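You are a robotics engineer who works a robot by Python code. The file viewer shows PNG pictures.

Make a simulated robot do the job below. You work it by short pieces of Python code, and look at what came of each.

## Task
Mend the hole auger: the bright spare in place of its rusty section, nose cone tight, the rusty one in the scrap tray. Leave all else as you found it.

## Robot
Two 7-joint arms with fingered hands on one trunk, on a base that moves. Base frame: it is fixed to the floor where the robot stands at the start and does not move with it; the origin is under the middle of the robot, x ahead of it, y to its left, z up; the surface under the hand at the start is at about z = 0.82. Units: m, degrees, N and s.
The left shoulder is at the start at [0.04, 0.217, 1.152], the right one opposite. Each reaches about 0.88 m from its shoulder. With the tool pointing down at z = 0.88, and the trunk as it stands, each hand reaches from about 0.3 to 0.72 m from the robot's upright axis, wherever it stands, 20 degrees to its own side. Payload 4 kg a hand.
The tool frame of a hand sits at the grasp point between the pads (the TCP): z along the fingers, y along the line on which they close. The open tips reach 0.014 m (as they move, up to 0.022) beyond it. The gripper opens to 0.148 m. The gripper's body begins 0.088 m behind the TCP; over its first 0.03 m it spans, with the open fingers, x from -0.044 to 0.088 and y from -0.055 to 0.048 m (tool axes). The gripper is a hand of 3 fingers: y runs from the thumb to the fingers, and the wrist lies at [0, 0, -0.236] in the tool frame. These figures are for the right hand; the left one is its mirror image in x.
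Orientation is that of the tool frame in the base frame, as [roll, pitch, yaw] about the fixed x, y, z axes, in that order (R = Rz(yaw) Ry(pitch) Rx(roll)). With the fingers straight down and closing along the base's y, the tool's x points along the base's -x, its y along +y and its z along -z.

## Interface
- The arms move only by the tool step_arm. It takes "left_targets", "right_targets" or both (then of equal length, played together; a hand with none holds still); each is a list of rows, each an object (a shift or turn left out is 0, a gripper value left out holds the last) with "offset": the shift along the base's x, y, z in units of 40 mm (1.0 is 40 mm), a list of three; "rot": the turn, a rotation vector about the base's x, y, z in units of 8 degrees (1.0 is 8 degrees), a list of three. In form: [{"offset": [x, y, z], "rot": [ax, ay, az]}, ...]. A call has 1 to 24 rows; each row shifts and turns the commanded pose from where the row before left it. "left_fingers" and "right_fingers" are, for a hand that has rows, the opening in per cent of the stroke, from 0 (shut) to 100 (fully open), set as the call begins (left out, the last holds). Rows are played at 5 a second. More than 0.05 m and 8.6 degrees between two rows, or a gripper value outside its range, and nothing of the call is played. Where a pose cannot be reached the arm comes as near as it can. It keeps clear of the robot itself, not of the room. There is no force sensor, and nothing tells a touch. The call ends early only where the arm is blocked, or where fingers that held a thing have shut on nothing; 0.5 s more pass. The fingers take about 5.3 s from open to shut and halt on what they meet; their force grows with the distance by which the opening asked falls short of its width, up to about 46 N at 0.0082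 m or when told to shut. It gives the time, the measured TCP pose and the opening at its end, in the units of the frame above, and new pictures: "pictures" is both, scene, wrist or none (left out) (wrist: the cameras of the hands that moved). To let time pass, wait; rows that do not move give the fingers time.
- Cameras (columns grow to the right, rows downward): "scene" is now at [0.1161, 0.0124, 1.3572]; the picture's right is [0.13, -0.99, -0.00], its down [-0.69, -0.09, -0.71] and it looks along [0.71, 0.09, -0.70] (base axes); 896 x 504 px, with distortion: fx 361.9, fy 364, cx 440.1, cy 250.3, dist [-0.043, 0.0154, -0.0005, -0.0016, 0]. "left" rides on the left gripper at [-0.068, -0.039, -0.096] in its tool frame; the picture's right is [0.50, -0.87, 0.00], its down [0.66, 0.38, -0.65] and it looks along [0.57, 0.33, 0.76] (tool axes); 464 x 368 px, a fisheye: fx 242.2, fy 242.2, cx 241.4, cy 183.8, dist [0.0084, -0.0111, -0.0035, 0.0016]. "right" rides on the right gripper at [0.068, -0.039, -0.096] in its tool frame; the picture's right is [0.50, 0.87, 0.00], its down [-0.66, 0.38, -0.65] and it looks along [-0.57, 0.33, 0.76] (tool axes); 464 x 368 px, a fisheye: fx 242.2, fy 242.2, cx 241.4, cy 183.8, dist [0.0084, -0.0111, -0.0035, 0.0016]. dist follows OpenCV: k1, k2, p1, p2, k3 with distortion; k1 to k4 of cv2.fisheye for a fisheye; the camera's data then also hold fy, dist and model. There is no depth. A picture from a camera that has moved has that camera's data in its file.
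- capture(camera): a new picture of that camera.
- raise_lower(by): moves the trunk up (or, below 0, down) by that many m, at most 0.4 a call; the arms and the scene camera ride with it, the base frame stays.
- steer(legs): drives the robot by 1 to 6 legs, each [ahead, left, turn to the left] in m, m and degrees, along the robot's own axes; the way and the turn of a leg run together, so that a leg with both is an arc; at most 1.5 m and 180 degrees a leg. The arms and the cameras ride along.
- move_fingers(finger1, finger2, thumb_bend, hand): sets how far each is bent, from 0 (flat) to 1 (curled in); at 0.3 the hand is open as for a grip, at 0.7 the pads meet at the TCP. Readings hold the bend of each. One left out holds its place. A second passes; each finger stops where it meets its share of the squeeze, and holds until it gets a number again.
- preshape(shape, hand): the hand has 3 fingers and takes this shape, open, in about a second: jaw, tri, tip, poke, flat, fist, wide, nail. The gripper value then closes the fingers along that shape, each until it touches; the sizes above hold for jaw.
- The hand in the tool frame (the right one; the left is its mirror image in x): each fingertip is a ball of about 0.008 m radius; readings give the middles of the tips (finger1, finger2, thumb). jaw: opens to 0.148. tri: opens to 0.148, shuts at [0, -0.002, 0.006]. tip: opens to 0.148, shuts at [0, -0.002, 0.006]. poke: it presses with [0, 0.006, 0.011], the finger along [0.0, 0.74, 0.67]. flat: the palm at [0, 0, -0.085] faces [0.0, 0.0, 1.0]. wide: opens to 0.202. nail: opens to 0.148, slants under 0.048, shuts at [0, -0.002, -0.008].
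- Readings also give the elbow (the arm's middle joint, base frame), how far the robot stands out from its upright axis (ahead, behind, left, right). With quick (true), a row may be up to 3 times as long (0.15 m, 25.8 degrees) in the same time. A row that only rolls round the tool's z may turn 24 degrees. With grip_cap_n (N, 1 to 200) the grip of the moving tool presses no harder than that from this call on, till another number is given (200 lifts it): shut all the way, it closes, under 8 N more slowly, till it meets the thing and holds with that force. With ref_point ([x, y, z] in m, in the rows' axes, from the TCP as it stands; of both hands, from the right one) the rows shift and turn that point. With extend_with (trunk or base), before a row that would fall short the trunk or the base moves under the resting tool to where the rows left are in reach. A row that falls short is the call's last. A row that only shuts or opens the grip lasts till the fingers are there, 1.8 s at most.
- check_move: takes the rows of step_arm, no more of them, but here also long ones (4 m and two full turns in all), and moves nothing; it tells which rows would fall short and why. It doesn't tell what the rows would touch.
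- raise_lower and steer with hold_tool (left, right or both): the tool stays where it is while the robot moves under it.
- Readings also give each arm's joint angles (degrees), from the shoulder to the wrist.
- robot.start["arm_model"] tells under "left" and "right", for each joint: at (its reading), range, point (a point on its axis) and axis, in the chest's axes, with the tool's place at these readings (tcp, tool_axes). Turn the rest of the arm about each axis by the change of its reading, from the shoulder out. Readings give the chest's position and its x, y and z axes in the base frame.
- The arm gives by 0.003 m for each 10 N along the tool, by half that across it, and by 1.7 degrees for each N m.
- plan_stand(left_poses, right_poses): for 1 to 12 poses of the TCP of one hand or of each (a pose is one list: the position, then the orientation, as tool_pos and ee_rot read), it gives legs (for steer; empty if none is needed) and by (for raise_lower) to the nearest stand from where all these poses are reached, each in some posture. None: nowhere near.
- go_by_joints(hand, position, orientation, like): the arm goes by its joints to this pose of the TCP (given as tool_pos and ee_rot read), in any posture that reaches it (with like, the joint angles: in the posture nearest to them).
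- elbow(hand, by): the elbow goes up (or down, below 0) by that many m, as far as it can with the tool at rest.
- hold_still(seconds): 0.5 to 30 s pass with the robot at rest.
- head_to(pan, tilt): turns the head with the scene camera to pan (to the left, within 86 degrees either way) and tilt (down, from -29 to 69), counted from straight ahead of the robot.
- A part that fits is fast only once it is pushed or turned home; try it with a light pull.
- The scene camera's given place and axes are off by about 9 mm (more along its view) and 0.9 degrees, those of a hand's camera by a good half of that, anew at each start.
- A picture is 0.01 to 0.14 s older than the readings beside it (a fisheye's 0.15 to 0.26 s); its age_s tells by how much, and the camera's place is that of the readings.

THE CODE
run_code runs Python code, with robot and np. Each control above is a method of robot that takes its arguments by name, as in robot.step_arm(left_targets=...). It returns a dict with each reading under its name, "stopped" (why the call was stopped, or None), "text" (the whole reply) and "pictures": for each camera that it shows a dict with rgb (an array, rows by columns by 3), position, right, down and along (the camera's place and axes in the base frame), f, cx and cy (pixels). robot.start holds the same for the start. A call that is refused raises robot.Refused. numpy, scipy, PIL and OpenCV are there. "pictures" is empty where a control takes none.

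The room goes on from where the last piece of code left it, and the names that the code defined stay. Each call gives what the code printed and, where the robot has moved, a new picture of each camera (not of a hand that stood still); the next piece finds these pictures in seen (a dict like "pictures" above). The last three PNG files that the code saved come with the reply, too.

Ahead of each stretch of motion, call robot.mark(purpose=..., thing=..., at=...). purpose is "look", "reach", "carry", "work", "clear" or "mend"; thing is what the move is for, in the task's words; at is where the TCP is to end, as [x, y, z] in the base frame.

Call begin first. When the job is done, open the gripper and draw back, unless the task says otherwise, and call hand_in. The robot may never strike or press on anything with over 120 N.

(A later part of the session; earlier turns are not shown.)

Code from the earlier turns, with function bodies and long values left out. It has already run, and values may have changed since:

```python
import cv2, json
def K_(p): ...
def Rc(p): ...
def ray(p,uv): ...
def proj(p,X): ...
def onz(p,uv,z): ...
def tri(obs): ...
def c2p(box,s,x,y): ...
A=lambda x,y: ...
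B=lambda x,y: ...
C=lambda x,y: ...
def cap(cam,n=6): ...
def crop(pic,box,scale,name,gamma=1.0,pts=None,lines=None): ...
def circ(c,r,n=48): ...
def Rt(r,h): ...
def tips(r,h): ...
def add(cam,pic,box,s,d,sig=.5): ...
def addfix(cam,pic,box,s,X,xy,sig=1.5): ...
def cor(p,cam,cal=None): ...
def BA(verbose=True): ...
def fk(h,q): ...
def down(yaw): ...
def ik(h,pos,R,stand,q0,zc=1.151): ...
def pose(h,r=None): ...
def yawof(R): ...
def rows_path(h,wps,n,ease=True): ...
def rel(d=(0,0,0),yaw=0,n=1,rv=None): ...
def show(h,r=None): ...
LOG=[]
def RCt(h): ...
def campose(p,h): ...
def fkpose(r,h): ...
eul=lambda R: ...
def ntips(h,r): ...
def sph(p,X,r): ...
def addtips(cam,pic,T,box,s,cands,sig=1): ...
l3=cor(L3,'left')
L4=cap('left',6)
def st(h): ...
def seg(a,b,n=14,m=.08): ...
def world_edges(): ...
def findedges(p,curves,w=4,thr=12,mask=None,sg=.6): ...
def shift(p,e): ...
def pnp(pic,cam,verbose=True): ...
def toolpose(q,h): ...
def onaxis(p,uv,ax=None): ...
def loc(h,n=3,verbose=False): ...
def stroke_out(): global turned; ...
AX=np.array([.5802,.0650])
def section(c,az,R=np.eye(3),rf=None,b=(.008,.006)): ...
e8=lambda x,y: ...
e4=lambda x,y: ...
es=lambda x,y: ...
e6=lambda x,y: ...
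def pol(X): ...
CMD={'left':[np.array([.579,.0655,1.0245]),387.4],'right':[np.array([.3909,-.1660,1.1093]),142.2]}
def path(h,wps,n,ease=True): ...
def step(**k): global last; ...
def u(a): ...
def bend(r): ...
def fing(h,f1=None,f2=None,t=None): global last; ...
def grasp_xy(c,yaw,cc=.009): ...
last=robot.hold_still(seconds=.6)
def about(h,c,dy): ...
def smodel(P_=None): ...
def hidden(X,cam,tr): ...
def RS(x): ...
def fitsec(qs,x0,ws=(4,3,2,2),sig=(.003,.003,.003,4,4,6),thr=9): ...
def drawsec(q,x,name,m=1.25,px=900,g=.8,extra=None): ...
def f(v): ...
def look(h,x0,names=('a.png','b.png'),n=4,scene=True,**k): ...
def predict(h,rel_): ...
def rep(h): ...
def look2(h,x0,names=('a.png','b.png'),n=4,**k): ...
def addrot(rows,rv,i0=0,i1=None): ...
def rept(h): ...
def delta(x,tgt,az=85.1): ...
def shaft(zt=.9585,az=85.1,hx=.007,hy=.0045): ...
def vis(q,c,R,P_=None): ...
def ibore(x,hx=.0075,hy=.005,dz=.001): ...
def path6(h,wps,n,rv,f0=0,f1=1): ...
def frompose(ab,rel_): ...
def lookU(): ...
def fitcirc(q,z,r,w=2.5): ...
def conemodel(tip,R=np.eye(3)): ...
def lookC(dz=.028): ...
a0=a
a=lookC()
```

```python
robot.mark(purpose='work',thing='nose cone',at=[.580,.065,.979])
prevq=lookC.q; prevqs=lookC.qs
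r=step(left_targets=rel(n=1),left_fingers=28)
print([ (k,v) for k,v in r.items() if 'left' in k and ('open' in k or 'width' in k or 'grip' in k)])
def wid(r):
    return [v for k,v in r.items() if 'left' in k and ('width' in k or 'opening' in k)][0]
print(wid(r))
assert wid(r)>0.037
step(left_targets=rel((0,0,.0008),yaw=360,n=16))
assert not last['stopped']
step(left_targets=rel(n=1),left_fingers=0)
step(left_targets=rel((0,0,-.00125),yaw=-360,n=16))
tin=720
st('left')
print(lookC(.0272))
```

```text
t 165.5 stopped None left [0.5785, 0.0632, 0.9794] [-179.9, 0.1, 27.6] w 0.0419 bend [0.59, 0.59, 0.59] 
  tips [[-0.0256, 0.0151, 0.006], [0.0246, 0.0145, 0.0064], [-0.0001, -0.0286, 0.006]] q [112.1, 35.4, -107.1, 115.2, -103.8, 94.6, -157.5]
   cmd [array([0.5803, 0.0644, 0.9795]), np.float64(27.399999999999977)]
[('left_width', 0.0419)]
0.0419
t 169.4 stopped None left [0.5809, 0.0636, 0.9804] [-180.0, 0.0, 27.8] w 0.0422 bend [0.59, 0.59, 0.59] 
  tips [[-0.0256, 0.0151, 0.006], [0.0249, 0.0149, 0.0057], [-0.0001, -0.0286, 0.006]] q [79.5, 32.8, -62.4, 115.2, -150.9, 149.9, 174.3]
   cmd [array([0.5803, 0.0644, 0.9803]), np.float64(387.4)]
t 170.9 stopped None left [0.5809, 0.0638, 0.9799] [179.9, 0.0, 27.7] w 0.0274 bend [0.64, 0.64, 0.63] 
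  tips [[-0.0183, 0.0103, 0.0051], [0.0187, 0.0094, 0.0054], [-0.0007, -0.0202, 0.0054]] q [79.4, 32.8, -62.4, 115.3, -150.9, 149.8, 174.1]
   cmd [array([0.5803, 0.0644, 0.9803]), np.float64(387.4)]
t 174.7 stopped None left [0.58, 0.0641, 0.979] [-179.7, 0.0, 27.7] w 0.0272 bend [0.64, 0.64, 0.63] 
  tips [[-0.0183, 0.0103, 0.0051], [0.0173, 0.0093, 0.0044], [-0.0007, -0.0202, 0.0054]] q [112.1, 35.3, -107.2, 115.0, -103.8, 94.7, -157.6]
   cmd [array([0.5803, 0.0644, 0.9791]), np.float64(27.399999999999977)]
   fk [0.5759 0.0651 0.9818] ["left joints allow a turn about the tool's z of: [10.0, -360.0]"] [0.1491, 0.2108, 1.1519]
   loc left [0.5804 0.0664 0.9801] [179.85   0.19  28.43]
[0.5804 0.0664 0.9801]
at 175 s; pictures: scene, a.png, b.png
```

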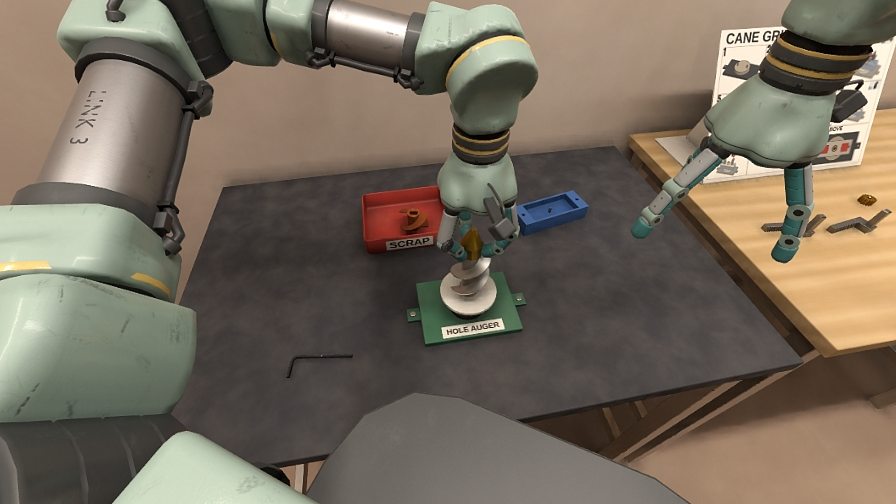

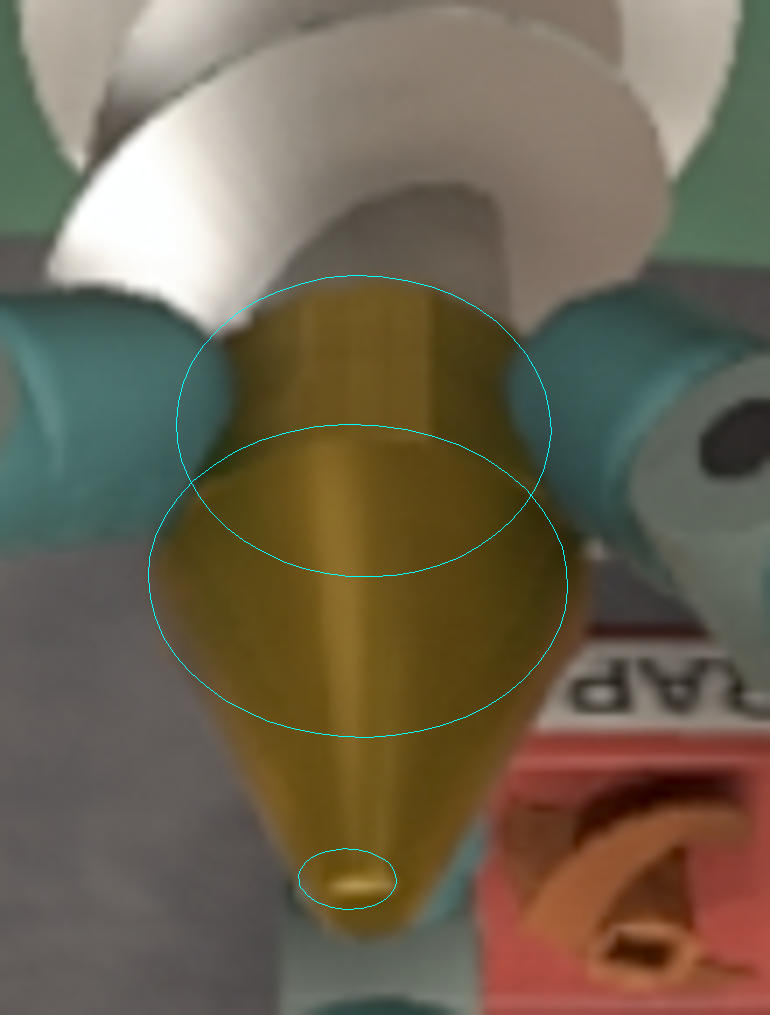

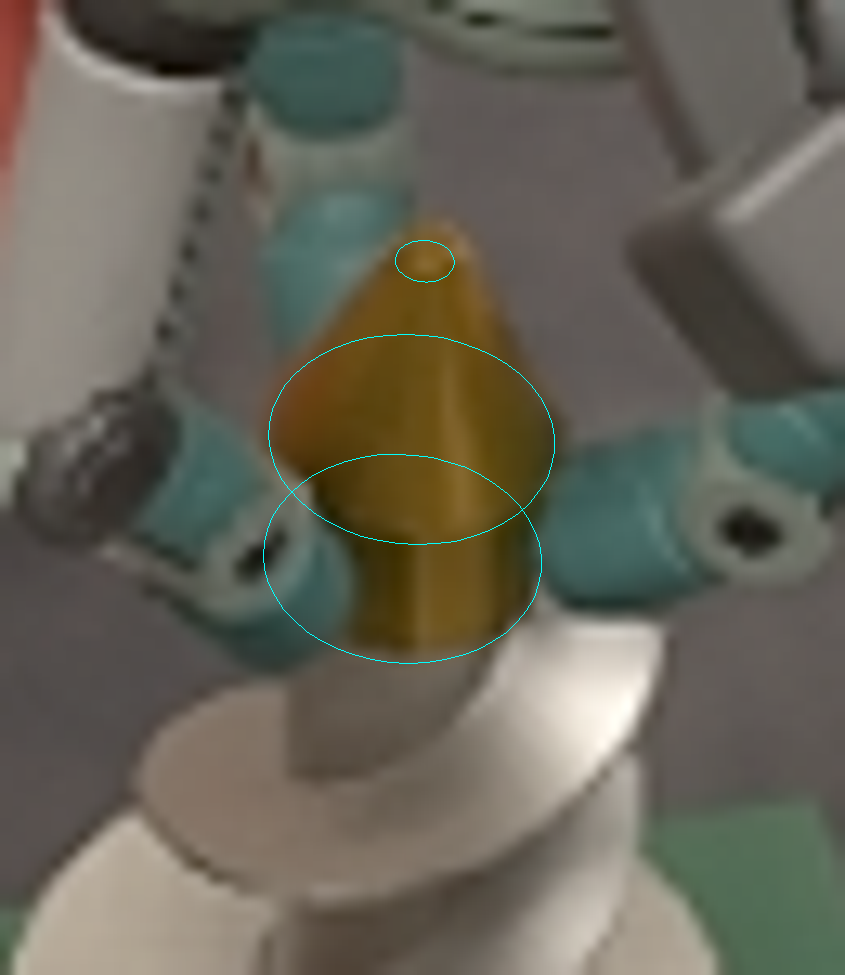

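```python
q2,qs2=lookC.q,lookC.qs
r=step(left_targets=rel(n=1),left_fingers=28)
assert wid(r)>0.037
step(left_targets=rel((0,0,.0014),yaw=360,n=16))
assert not last['stopped']
step(left_targets=rel(n=1),left_fingers=0)
step(left_targets=rel((0,0,-.00125),yaw=-360,n=16))
tin=1080
st('left')
print(lookC(.0272))
```

```text
t 175.8 stopped None left [0.5806, 0.0629, 0.9792] [-179.8, 0.0, 27.8] w 0.041 bend [0.59, 0.59, 0.59] 
  tips [[-0.0247, 0.0139, 0.0063], [0.0254, 0.0152, 0.006], [-0.0001, -0.0282, 0.0057]] q [112.1, 35.3, -107.2, 115.0, -103.8, 94.7, -157.5]
   cmd [array([0.5803, 0.0644, 0.9791]), np.float64(27.399999999999977)]
t 179.6 stopped None left [0.5788, 0.0633, 0.9813] [-179.9, 0.1, 28.0] w 0.0415 bend [0.59, 0.59, 0.59] 
  tips [[-0.0247, 0.0139, 0.0063], [0.0254, 0.0152, 0.006], [-0.0001, -0.0282, 0.0057]] q [79.6, 32.7, -62.4, 115.0, -150.8, 150.0, 174.2]
   cmd [array([0.5803, 0.0644, 0.9805]), np.float64(387.4)]
t 180.9 stopped None left [0.5808, 0.0633, 0.9815] [-179.8, 0.0, 27.6] w 0.0267 bend [0.64, 0.63, 0.63] 
  tips [[-0.0188, 0.0096, 0.0048], [0.0177, 0.0102, 0.0056], [0.0003, -0.0205, 0.006]] q [79.6, 32.8, -62.5, 115.0, -150.7, 149.9, 174.0]
   cmd [array([0.5803, 0.0644, 0.9805]), np.float64(387.4)]
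t 184.7 stopped None left [0.5805, 0.0633, 0.9797] [-179.7, -0.1, 27.4] w 0.0269 bend [0.64, 0.64, 0.63] 
  tips [[-0.017, 0.0104, 0.0049], [0.0177, 0.0102, 0.0056], [0.0011, -0.0195, 0.0049]] q [112.2, 35.2, -107.3, 115.1, -103.9, 94.7, -157.6]
   cmd [array([0.5803, 0.0644, 0.9792]), np.float64(27.399999999999977)]
   fk [0.5768 0.0644 0.982 ] ["left joints allow a turn about the tool's z of: [10.0, -360.0]"] [0.1501, 0.2101, 1.152]
   loc left [0.5801 0.0665 0.9803] [179.76   0.03  28.77]
[0.5801 0.0665 0.9803]
at 185 s; pictures: scene, a.png, b.png
```

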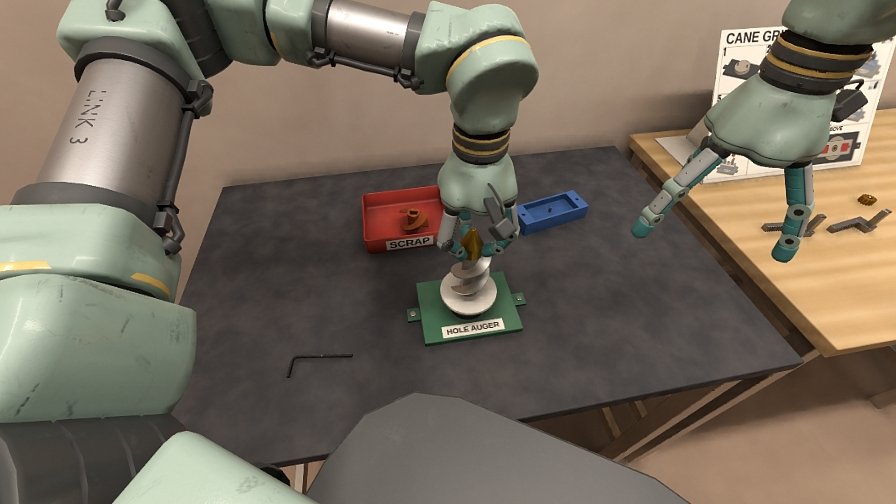

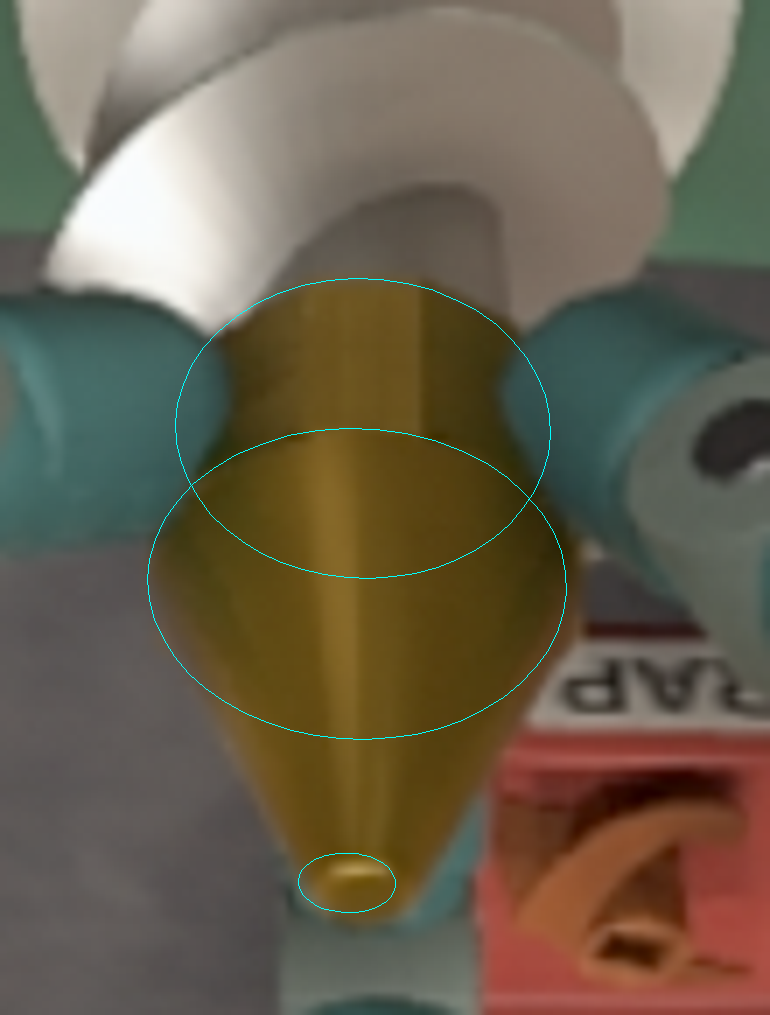

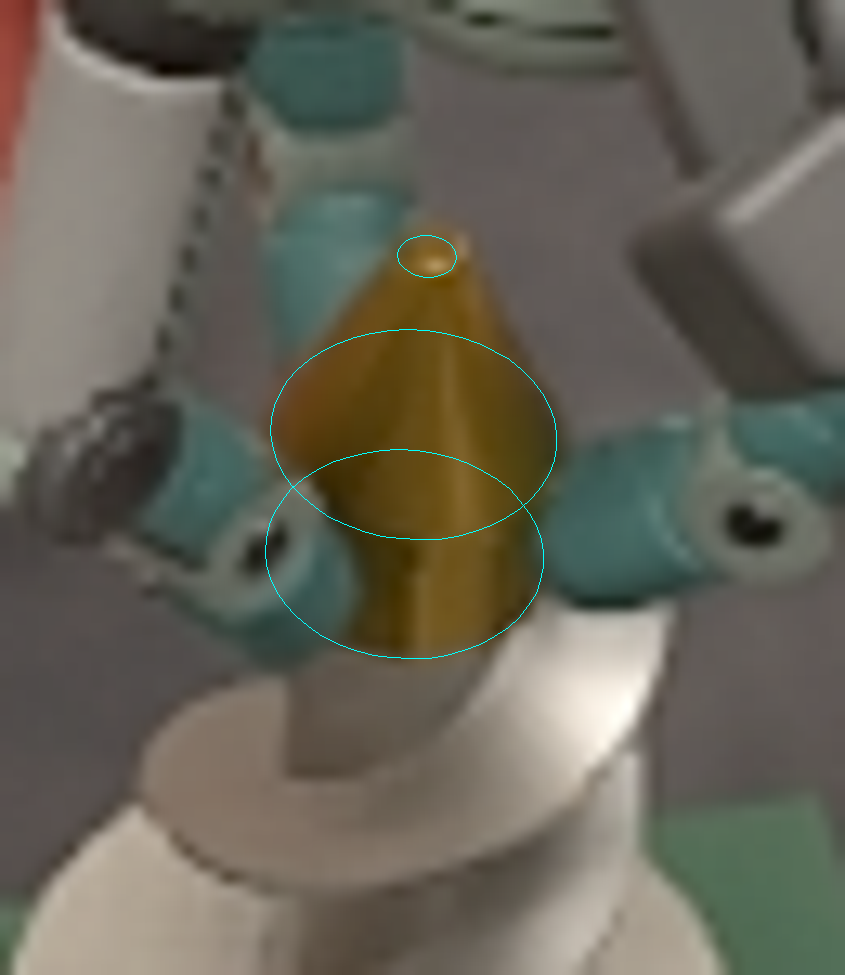

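```python
q3,qs3=lookC.q,lookC.qs
r=step(left_targets=rel(n=1),left_fingers=28)
assert wid(r)>0.037
step(left_targets=rel((0,0,.0008),yaw=360,n=16))
assert not last['stopped']
step(left_targets=rel(n=1),left_fingers=0,grip_cap_n=35)
F=[cap('left',4)]
step(left_targets=rel((0,0,-.0007),yaw=-195,n=10))
tin=1080+195
F.append(cap('left',4))
from PIL import Image
def strip(F,name='c.png',box=(205,135,275,185),s=9,g=.7):
    ims=[]
    for p in F:
        a=np.array(p['rgb'],float)[box[1]:box[3],box[0]:box[2]]
        a=255*(np.clip(a/255*1.3,0,1))**g
        ims.append(np.array(Image.fromarray(a.astype('uint8')).resize(((box[2]-box[0])*s,(box[3]-box[1])*s),Image.BICUBIC)))
    Image.fromarray(np.vstack(ims)).save(name)
print(lookC(.0268))
strip(F)
```

```text
t 185.9 stopped None left [0.5801, 0.0634, 0.9792] [-179.8, -0.1, 27.5] w 0.0428 bend [0.59, 0.59, 0.58] 
  tips [[-0.0243, 0.0137, 0.0061], [0.0253, 0.0141, 0.0056], [-0.0002, -0.0295, 0.0064]] q [112.1, 35.2, -107.2, 115.1, -104.0, 94.7, -157.5]
   cmd [array([0.5803, 0.0644, 0.9792]), np.float64(27.399999999999977)]
t 189.8 stopped None left [0.5804, 0.063, 0.9812] [179.9, -0.1, 27.5] w 0.042 bend [0.59, 0.59, 0.58] 
  tips [[-0.024, 0.0143, 0.0055], [0.0253, 0.0141, 0.0056], [-0.0002, -0.0295, 0.0064]] q [79.6, 32.8, -62.6, 115.3, -150.6, 149.5, 174.3]
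   cmd [array([0.5803, 0.0644, 0.98  ]), np.float64(387.4)]
t 191.2 stopped None left [0.5792, 0.0632, 0.9794] [-180.0, 0.0, 27.5] w 0.0266 bend [0.64, 0.64, 0.63] 
  tips [[-0.016, 0.0097, 0.0046], [0.0171, 0.0106, 0.0047], [-0.0001, -0.0197, 0.0045]] q [79.4, 32.8, -62.4, 115.3, -150.8, 149.6, 174.2]
   cmd [array([0.5803, 0.0644, 0.98  ]), np.float64(387.4)]
t 193.7 stopped None left [0.5805, 0.0634, 0.9801] [179.8, 0.0, -167.4] w 0.0265 bend [0.64, 0.64, 0.63] 
  tips [[-0.016, 0.0097, 0.0046], [0.0181, 0.01, 0.0049], [-0.0001, -0.0197, 0.0045]] q [100.7, 36.8, -91.7, 115.1, -116.2, 110.5, 2.7]
   cmd [array([0.5803, 0.0644, 0.9793]), np.float64(192.39999999999998)]
   loc left [0.5805 0.0657 0.9807] [-179.87   -0.31 -164.59]
[0.5805 0.0657 0.9807]
at 194 s; pictures: scene, left, a.png, b.png, c.png
```

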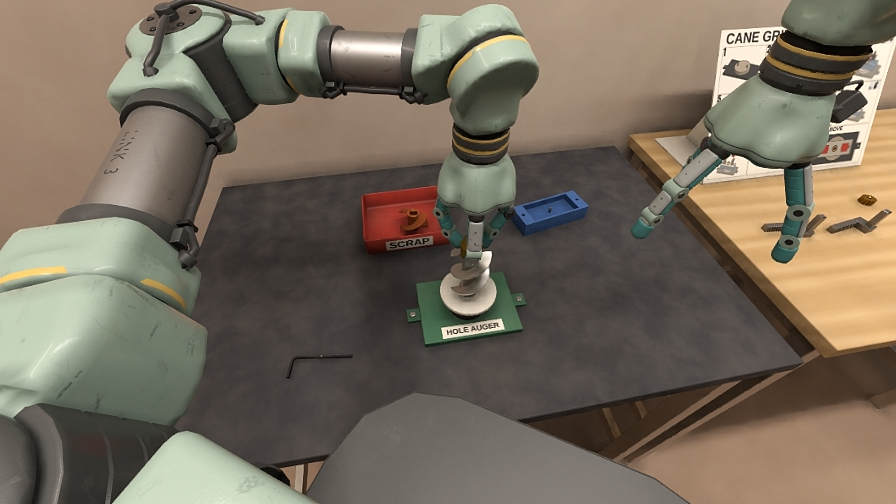

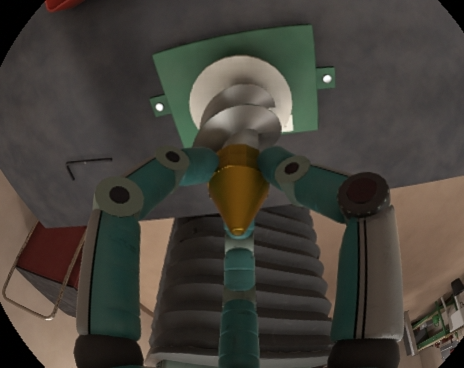

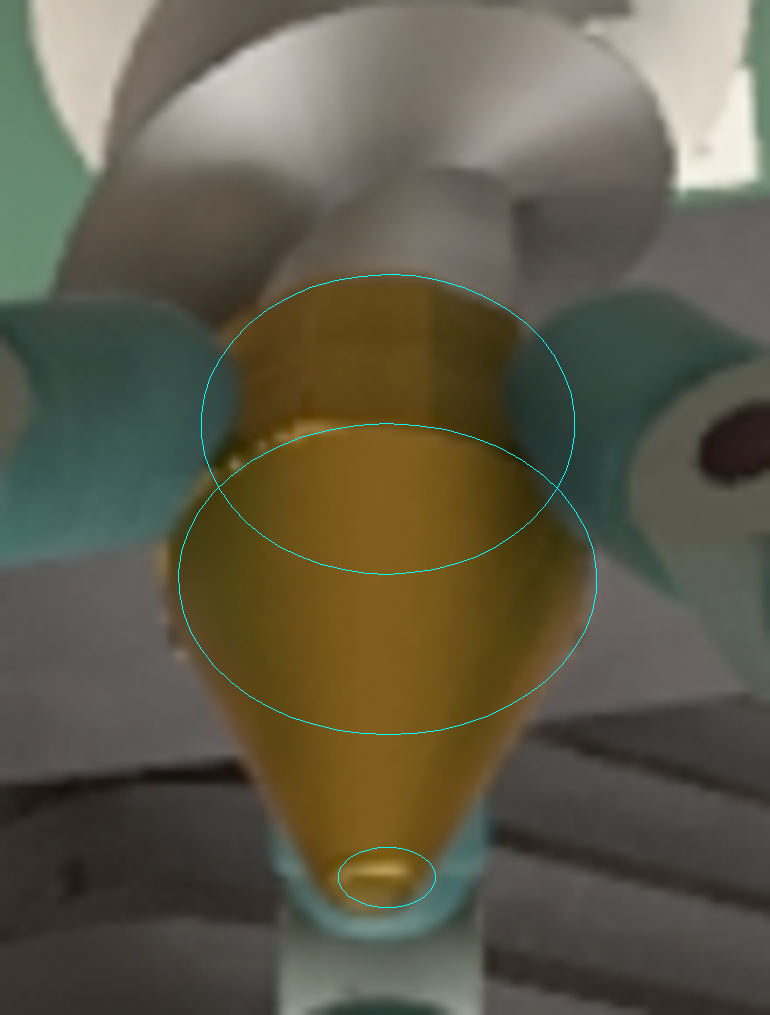

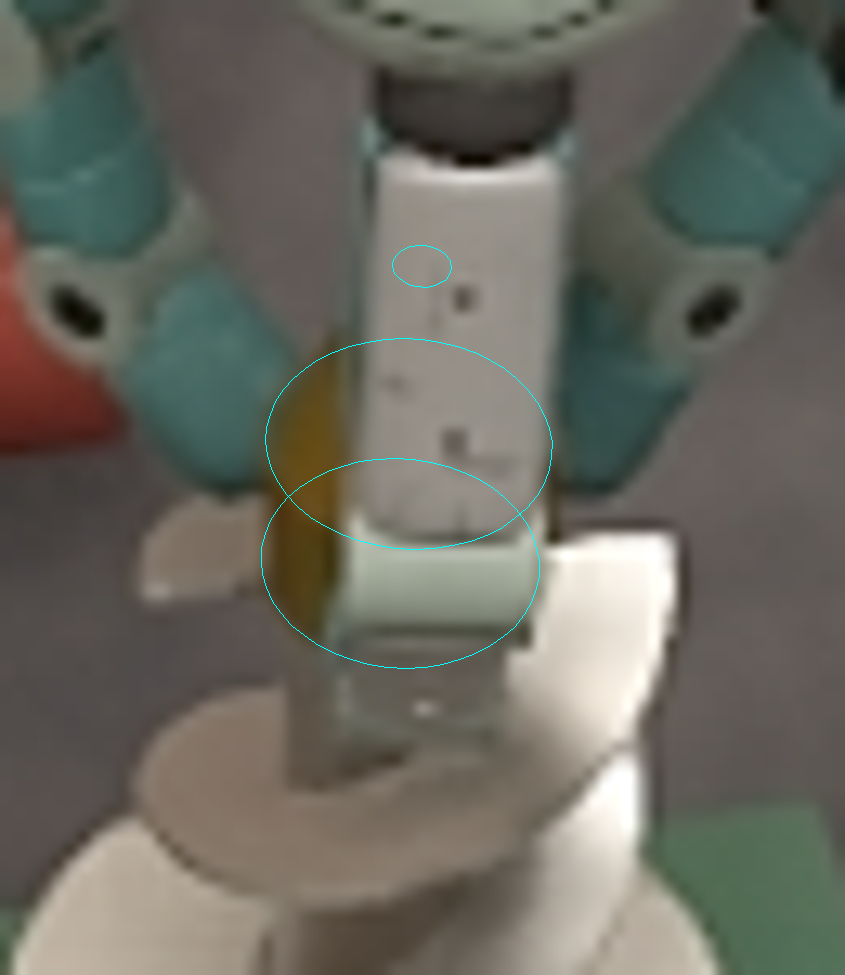

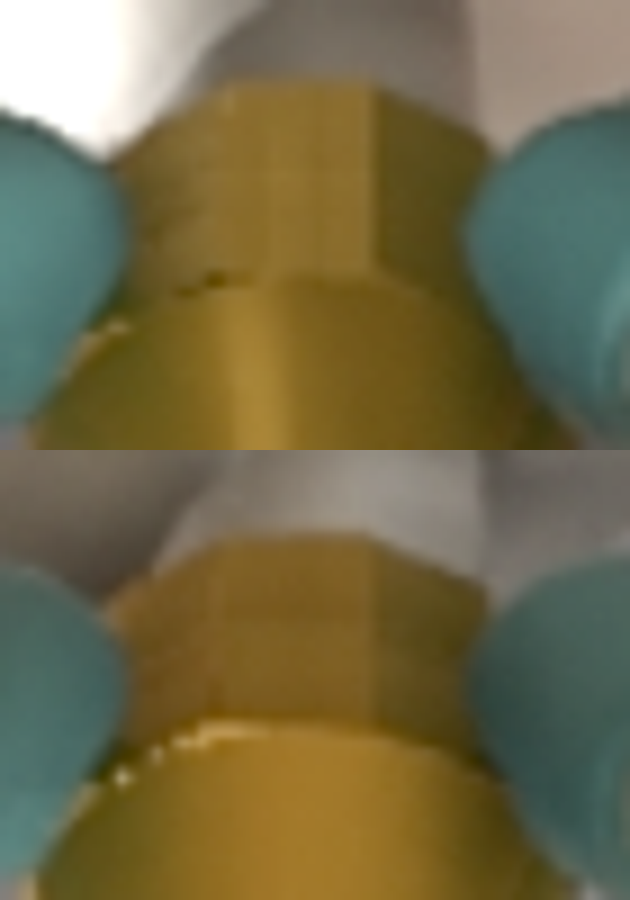

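```python
def lag():
    y=[v for k,v in last.items() if 'left' in k and 'rot' in k][0][2]
    return (y-CMD['left'][1]+180)%360-180
print(lag())
F=[F[-1]]
for i in range(3):
    step(left_targets=rel((0,0,-.0001),yaw=-55,n=5)); tin+=55
    F.append(cap('left',4)); print(tin,'lag',lag())
    if last['stopped'] or lag()>.7: break
print(lookC(.0266))
strip(F,s=7)
```

```text
0.20000000000004547
t 195.2 stopped None left [0.5801, 0.0629, 0.9799] [179.9, -0.1, 137.6] w 0.0267 bend [0.64, 0.64, 0.63] 
  tips [[-0.016, 0.0097, 0.0046], [0.0181, 0.01, 0.0049], [0.0003, -0.0194, 0.0055]] q [105.1, 36.4, -97.8, 115.1, -111.3, 104.2, -50.0]
   cmd [array([0.5803, 0.0644, 0.9792]), np.float64(137.39999999999998)]
1330 lag 0.20000000000001705
t 196.6 stopped None left [0.579, 0.0632, 0.9794] [179.9, -0.2, 82.2] w 0.0267 bend [0.64, 0.64, 0.63] 
  tips [[-0.016, 0.0097, 0.0046], [0.017, 0.0111, 0.0047], [0.0003, -0.0194, 0.0055]] q [108.9, 35.9, -102.9, 115.1, -107.4, 98.9, -103.6]
   cmd [array([0.5803, 0.0644, 0.9791]), np.float64(82.39999999999998)]
1385 lag -0.19999999999998863
t 198.0 stopped None left [0.5789, 0.0636, 0.9793] [-179.9, -0.1, 27.4] w 0.0267 bend [0.64, 0.64, 0.63] 
  tips [[-0.016, 0.0097, 0.0046], [0.017, 0.0111, 0.0047], [-0.0003, -0.0203, 0.005]] q [111.9, 35.3, -107.1, 115.3, -104.2, 94.7, -157.3]
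   cmd [array([0.5803, 0.0644, 0.979 ]), np.float64(27.399999999999977)]
1440 lag 2.842170943040401e-14
   loc left [0.5798 0.0663 0.9802] [179.72   0.14  29.61]
[0.5798 0.0663 0.9802]
at 198 s; pictures: scene, left, a.png, b.png, c.png
```

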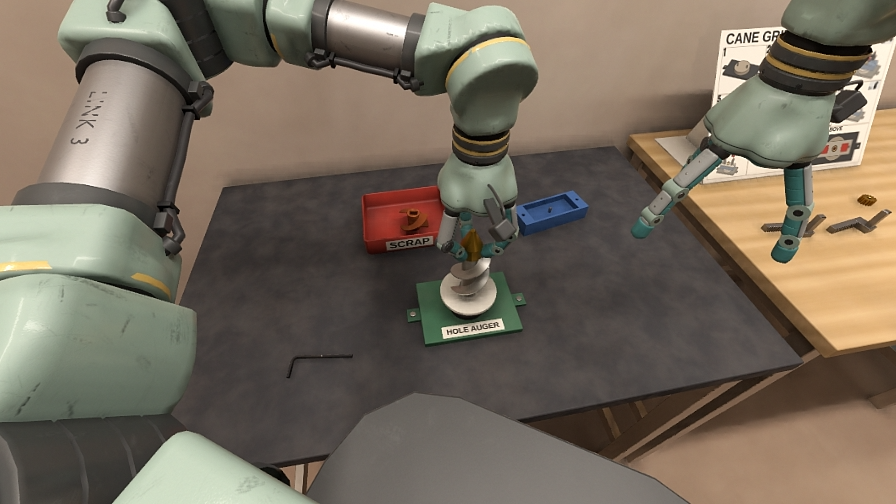

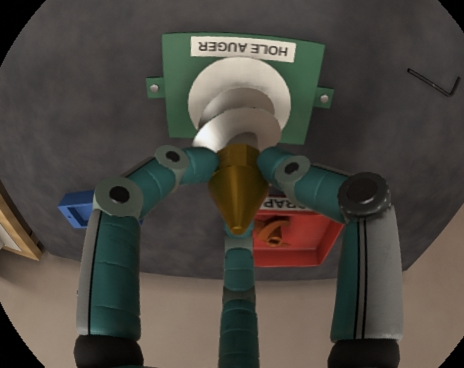

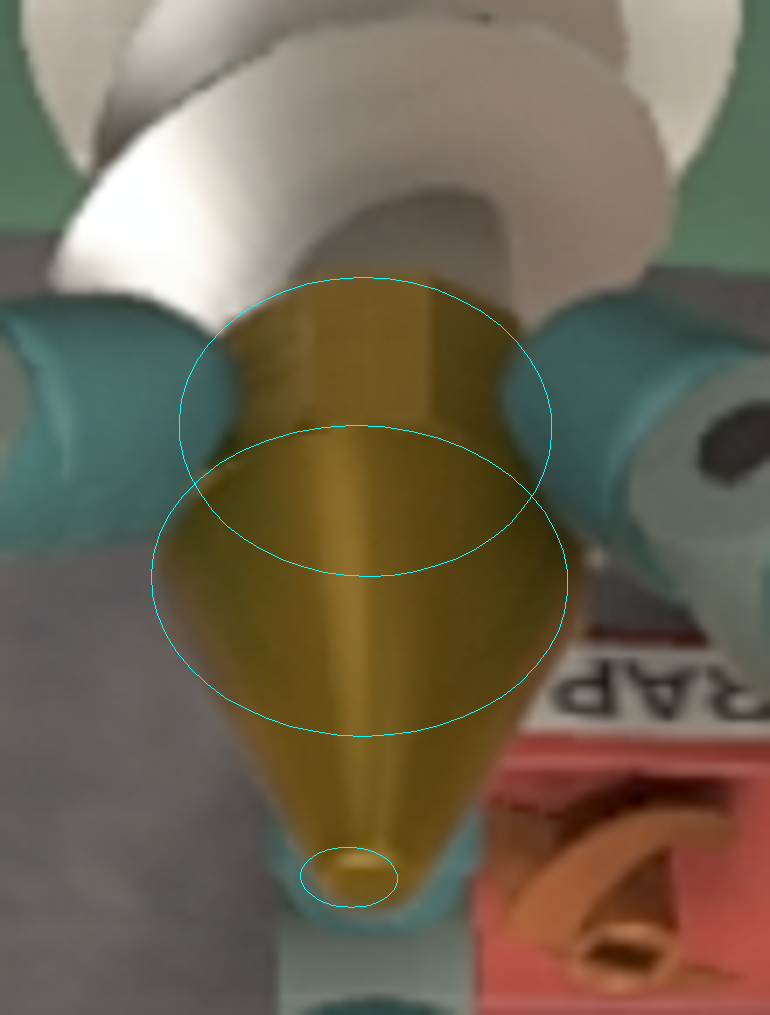

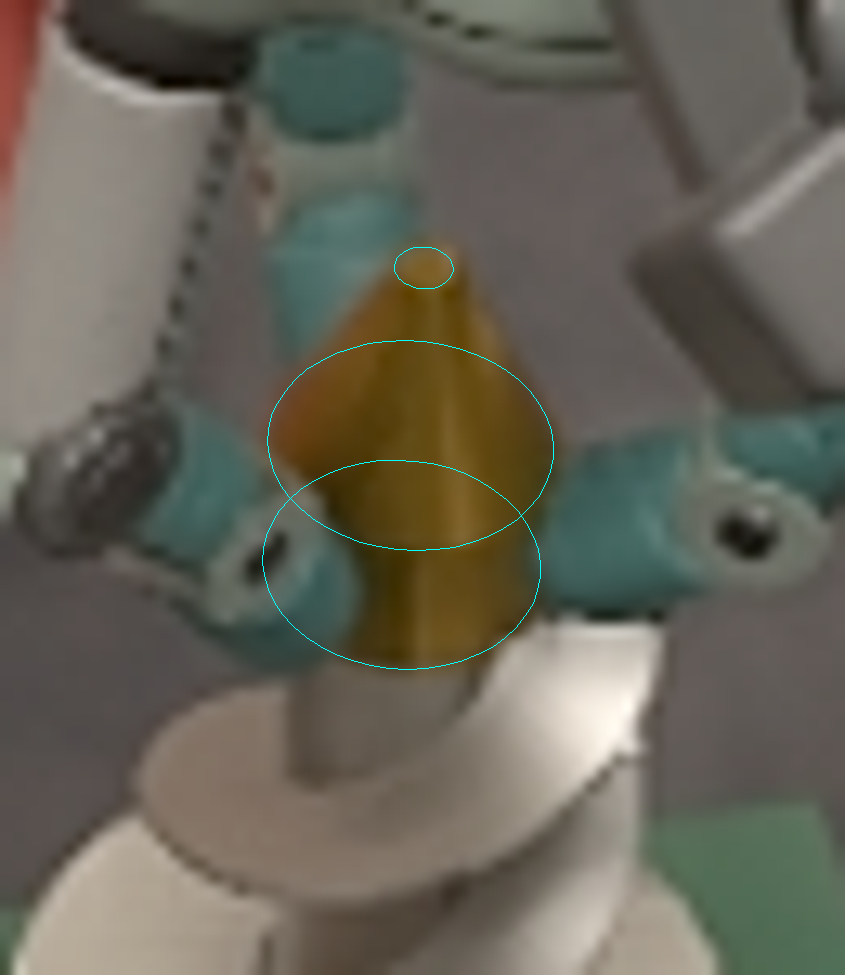

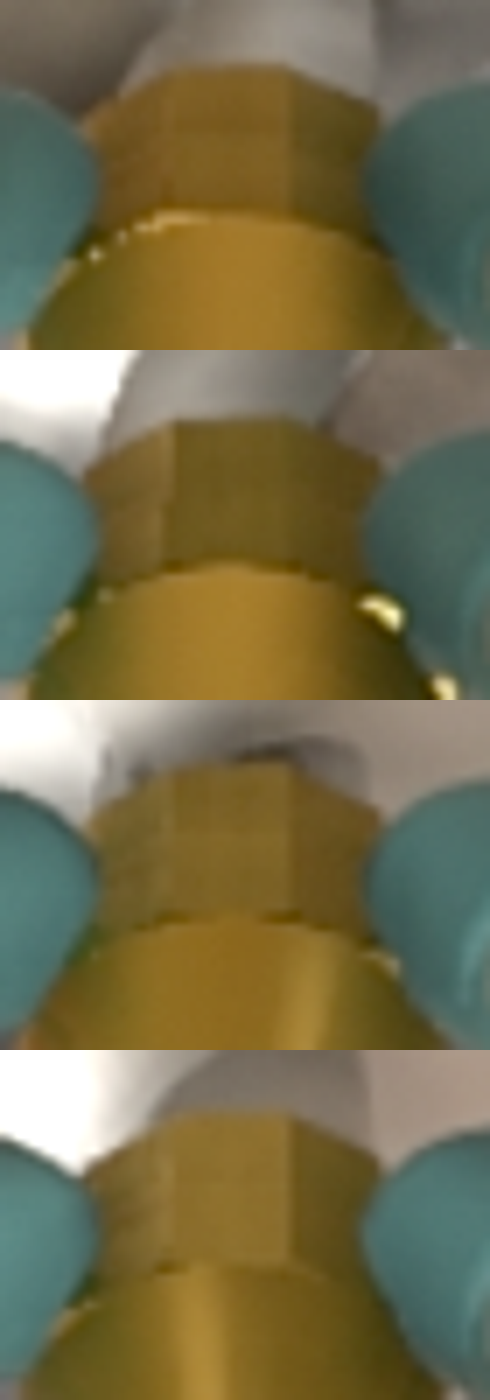

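```python
q4,qs4=lookC.q,lookC.qs
r=step(left_targets=rel(n=1),left_fingers=28)
assert wid(r)>0.037
step(left_targets=rel((0,0,.0008),yaw=360,n=16))
assert not last['stopped']
step(left_targets=rel(n=1),left_fingers=0,grip_cap_n=35)
F=[cap('left',4)]; print('lag',lag())
for i in range(3):
    step(left_targets=rel((0,0,-.00013),yaw=-45,n=4)); tin+=45
    F.append(cap('left',4)); print(tin,'lag',lag())
    if last['stopped'] or lag()>.7: break
print(lookC(.026))
strip(F,s=7)
```

```text
t 199.2 stopped None left [0.5786, 0.0625, 0.9807] [-179.9, -0.1, 27.7] w 0.0409 bend [0.59, 0.59, 0.59] 
  tips [[-0.0235, 0.0145, 0.0059], [0.0237, 0.0147, 0.0061], [0.0005, -0.0291, 0.0063]] q [112.0, 35.3, -107.0, 115.1, -104.1, 94.8, -157.3]
   cmd [array([0.5803, 0.0644, 0.979 ]), np.float64(27.399999999999977)]
t 202.9 stopped None left [0.5789, 0.0624, 0.9813] [-179.9, 0.1, 27.4] w 0.0412 bend [0.59, 0.59, 0.59] 
  tips [[-0.0252, 0.0142, 0.0055], [0.0237, 0.0147, 0.0061], [0.0005, -0.0291, 0.0063]] q [79.7, 32.8, -62.7, 115.0, -150.2, 149.4, 174.3]
   cmd [array([0.5803, 0.0644, 0.9798]), np.float64(387.4)]
t 204.3 stopped None left [0.5789, 0.0621, 0.9812] [-179.7, -0.1, 27.3] w 0.0269 bend [0.64, 0.63, 0.63] 
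  tips [[-0.0177, 0.0101, 0.0054], [0.0182, 0.0105, 0.0054], [0.0002, -0.0192, 0.0054]] q [79.7, 32.8, -62.8, 115.0, -150.1, 149.3, 174.2]
   cmd [array([0.5803, 0.0644, 0.9798]), np.float64(387.4)]
lag -0.0999999999999659
t 205.6 stopped None left [0.5783, 0.0643, 0.9798] [-180.0, -0.1, -17.7] w 0.0267 bend [0.64, 0.64, 0.63] 
  tips [[-0.0162, 0.0102, 0.0048], [0.0182, 0.0105, 0.0054], [0.0002, -0.0192, 0.0054]] q [84.6, 34.7, -69.7, 115.4, -139.1, 137.4, 138.4]
   cmd [array([0.5803, 0.0644, 0.9797]), np.float64(342.4)]
1485 lag -0.0999999999999659
t 207.0 stopped None left [0.5789, 0.0647, 0.9801] [-180.0, 0.1, -61.9] w 0.0266 bend [0.65, 0.63, 0.63] 
  tips [[-0.0146, 0.0137, 0.0055], [0.0195, 0.0066, 0.0054], [0.0002, -0.0192, 0.0054]] q [89.7, 36.0, -76.8, 115.3, -130.2, 127.5, 100.2]
   cmd [array([0.5803, 0.0644, 0.9795]), np.float64(297.4)]
1530 lag 0.7000000000000455
   loc left [0.5798 0.0663 0.9801] [179.82   0.16 -61.33]
[0.5798 0.0663 0.9801]
at 207 s; pictures: scene, left, a.png, b.png, c.png
```

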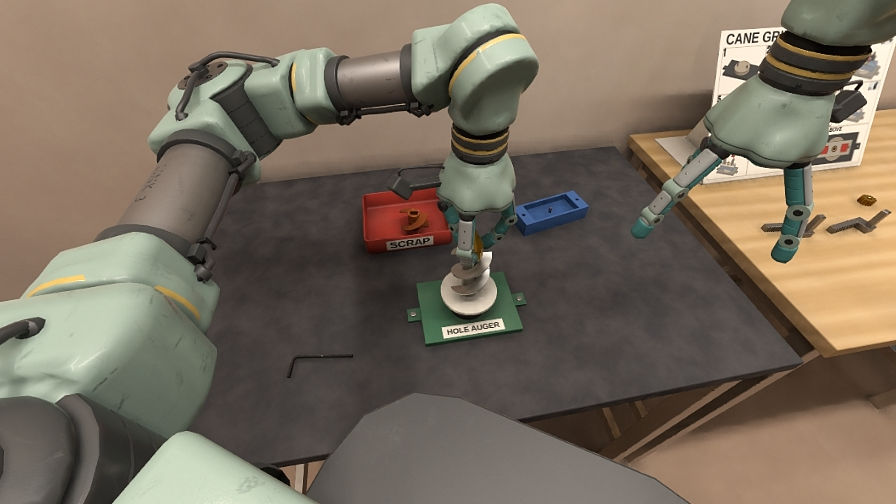

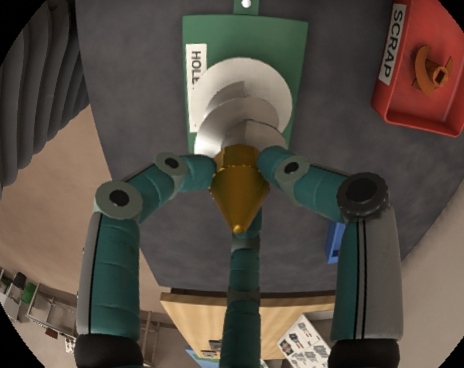

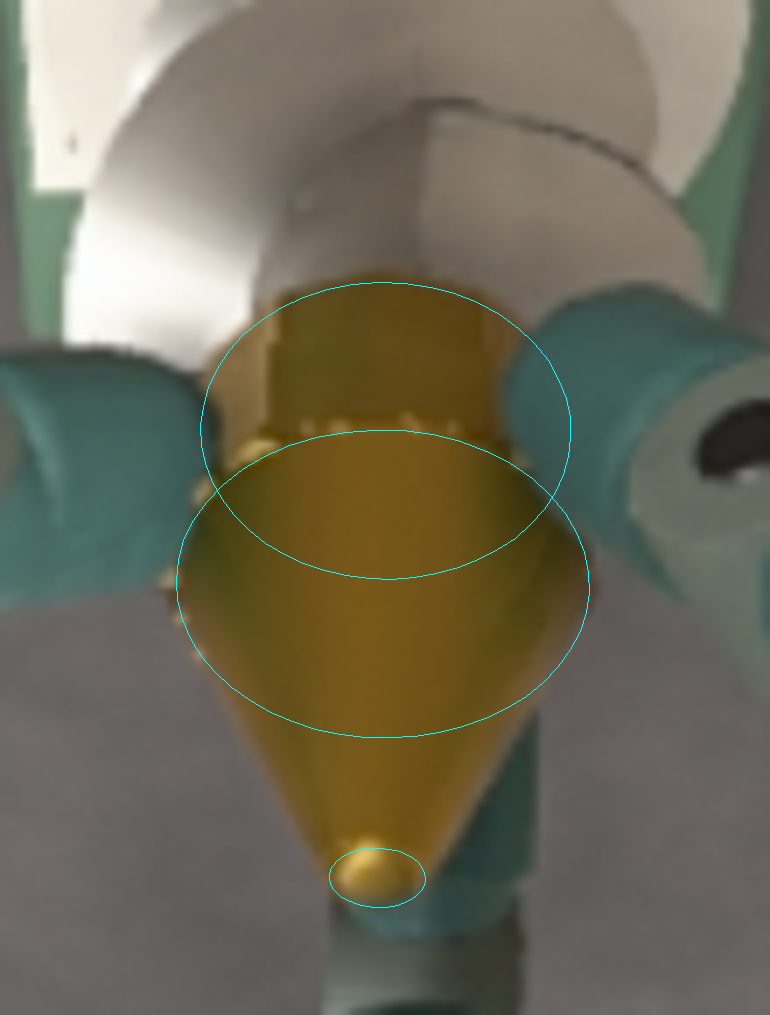

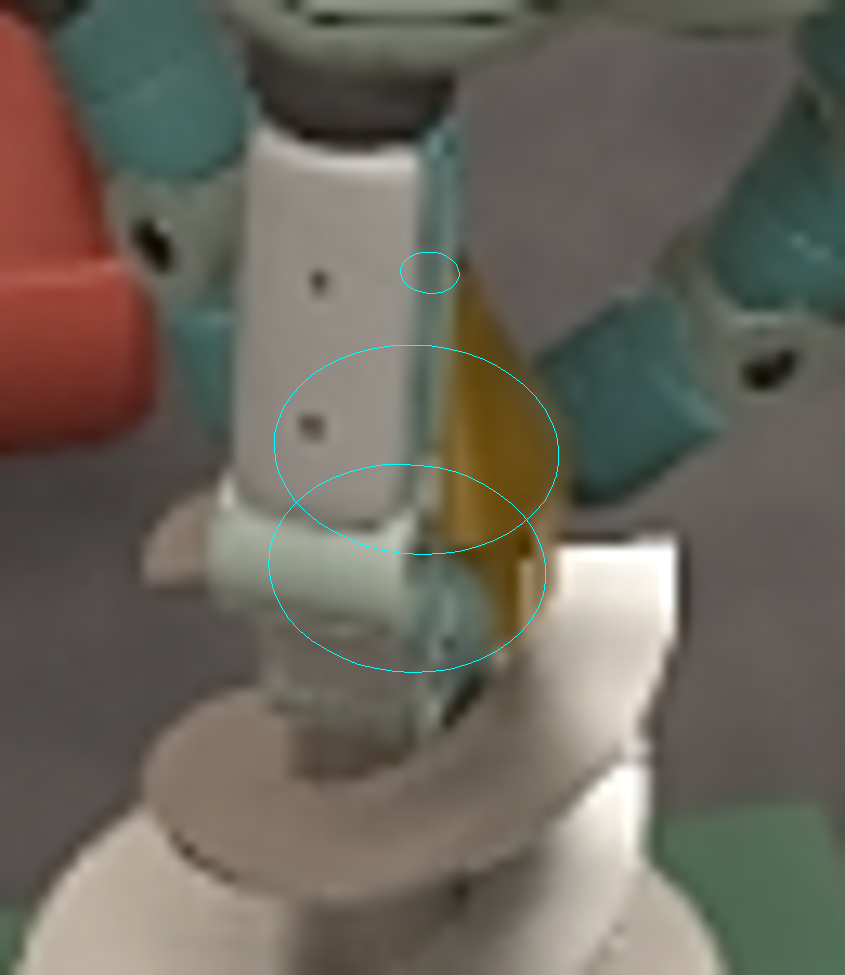

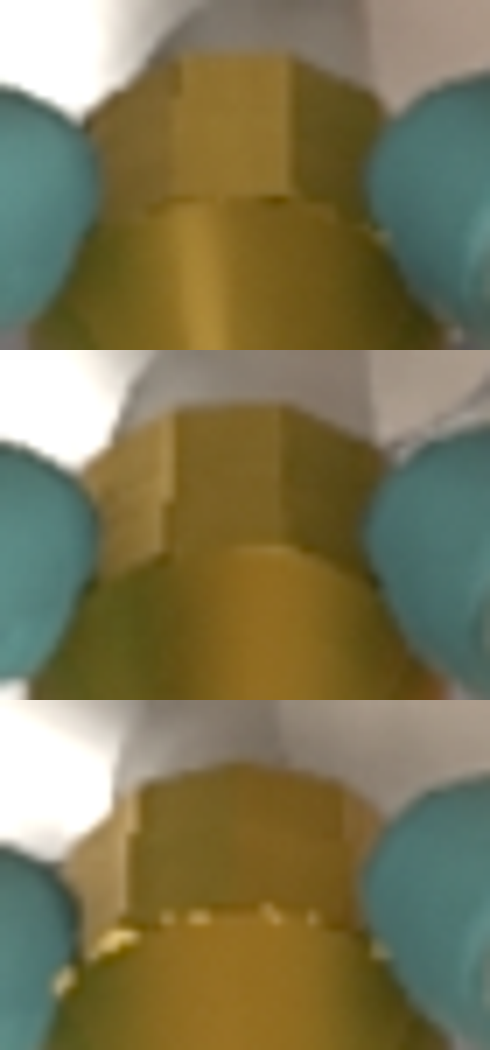

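```python
print([k for k in last.keys()])
for r in LOG[:16]:
    try:
        print(r.get('time',r.get('t')),r['left_tool_pos'] if 'left_tool_pos' in r else '',[v for k,v in r.items() if 'left' in k and 'rot' in k][0],r['left_width'],[v for k,v in r.items() if 'left' in k and 'tip' in k])
    except Exception as e: print(e)
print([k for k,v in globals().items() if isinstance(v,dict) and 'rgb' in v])
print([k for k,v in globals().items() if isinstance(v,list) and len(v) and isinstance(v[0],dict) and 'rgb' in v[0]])
```

```text
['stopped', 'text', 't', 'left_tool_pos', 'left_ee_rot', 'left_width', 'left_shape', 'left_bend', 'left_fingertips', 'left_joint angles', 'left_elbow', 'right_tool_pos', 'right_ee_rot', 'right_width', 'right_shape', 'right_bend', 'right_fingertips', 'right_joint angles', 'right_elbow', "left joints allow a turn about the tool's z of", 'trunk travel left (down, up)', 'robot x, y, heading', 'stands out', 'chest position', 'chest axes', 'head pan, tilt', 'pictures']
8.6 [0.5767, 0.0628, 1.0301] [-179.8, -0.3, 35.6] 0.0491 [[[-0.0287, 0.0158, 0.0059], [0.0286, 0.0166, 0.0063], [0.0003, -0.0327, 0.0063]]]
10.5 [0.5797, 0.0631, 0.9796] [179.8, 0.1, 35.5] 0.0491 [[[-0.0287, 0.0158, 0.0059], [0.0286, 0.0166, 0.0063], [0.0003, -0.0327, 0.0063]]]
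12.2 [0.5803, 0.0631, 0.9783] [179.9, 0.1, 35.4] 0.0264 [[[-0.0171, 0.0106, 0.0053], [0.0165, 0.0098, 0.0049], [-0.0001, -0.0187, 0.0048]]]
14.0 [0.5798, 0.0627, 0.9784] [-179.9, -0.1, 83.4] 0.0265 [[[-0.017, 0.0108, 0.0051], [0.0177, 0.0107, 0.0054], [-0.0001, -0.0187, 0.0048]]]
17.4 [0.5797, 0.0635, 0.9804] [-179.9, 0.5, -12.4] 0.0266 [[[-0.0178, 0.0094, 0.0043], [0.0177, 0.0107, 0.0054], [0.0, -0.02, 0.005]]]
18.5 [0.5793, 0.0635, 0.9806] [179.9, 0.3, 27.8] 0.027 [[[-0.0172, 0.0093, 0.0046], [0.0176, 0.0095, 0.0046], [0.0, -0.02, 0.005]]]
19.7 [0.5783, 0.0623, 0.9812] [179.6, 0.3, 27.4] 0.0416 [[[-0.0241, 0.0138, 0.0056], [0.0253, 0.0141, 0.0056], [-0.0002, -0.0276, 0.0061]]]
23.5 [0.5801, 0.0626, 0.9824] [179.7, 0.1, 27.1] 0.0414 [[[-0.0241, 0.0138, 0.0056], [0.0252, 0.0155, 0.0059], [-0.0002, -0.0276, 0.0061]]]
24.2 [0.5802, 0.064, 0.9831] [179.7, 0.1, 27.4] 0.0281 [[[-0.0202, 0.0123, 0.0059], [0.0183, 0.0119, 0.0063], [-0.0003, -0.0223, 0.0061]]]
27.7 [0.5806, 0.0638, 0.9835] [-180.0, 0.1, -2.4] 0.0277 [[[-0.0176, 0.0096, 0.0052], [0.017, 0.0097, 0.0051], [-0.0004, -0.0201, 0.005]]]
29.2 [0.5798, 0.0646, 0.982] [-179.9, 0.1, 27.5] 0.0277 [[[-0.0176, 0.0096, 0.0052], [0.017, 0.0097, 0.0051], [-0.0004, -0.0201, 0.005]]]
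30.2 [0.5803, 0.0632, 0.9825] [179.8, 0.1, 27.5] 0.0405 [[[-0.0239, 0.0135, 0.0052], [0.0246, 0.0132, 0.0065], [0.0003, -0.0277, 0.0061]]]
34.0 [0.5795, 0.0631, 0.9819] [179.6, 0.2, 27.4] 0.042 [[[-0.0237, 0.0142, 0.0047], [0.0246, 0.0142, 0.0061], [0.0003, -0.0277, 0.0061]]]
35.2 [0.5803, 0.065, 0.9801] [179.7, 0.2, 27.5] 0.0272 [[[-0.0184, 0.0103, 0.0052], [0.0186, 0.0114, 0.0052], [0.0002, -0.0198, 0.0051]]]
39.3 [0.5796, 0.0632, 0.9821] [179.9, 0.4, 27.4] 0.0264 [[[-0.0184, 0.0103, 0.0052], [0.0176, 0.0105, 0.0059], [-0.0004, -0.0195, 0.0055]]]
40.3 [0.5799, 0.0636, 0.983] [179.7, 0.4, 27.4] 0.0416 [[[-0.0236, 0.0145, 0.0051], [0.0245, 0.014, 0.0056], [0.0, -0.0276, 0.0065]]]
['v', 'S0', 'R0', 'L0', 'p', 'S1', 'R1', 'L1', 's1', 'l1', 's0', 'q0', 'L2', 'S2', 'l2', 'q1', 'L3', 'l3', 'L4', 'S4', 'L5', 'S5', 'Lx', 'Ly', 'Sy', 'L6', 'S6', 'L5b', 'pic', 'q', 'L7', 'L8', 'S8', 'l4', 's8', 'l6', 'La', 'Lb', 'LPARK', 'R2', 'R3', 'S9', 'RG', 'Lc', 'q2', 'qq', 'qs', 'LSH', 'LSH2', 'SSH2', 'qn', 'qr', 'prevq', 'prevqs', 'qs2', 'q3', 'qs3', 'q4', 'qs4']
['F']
at 207 s; pictures: none, as the robot has not moved
```

```python
for n in ['L1','l1','L2','l2','L3','l3','L4','q0','q1']:
    p_=globals()[n]
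    try:
        a,b=toolpose(p_,'left'); print(n,p_['rgb'].shape,a,eul(b))
    except Exception as e: print(n,e)
```

```text
L1 (368, 464, 3) [0.5916 0.1449 1.1199] [-179.79   -0.07  142.84]
l1 (368, 464, 3) [0.5921 0.1411 1.1157] [-179.83   -0.26  142.43]
L2 (368, 464, 3) [0.5811 0.0638 1.0357] [-179.66   -0.22   36.08]
l2 (368, 464, 3) [0.578  0.0648 1.031 ] [-179.85   -0.23   35.63]
L3 (368, 464, 3) [0.5846 0.0623 0.9848] [-179.93    0.16   36.02]
l3 (368, 464, 3) [0.5815 0.0636 0.9808] [179.93   0.13  35.57]
L4 (368, 464, 3) [0.5839 0.0665 0.9827] [-179.8     0.04   83.82]
q0 (368, 464, 3) [ 0.4225 -0.1482  1.1183] [-179.26    0.02   61.  ]
q1 (368, 464, 3) [ 0.389  -0.1639  1.1184] [-179.22    0.05   23.42]
at 207 s; pictures: none, as the robot has not moved
```

```python
from scipy.ndimage import map_coordinates
def unwrap(p,a0,span=70,r=.0148,z0=.958,z1=.984):
    # recentre the axis on the cone tip seen in this picture
    A=np.radians(np.arange(a0-span,a0+span,.2)); Z=np.arange(z1,z0,-.0001)
    AA,ZZ=np.meshgrid(A,Z)
    X=np.stack([AX[0]+r*np.cos(AA),AX[1]+r*np.sin(AA),ZZ],-1).reshape(-1,3)
    uv=proj(p,X)
    im=np.stack([map_coordinates(p['rgb'][...,c].astype(float),[uv[:,1],uv[:,0]],order=3) for c in range(3)],-1).reshape(*AA.shape,3)
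    im=(255*np.clip(im/255*1.4,0,1)**.7).astype('uint8').copy()
    for d in range(int(np.ceil((a0-span)/10))*10,int(a0+span),10):
        x=int((d-(a0-span))/.2); cv2.line(im,(x,0),(x,15),(0,255,255),1); cv2.putText(im,str(d),(x-12,30),0,.4,(255,255,255),1)
    return im
ims=[]
for p_ in (l3,q4,lookC.q):
    d=p_['position'][:2]-np.array(AX); a0=np.degrees(np.arctan2(d[1],d[0])); print(a0)
    ims.append(unwrap(p_,round(a0)))
Image.fromarray(np.vstack(ims)).save('c.png')
strip([l3,L4,q4,lookC.q],'a.png',s=7)
```

```text
-175.17989417829003
176.72738260727516
87.03647278425163
at 207 s; pictures: c.png, a.png
```

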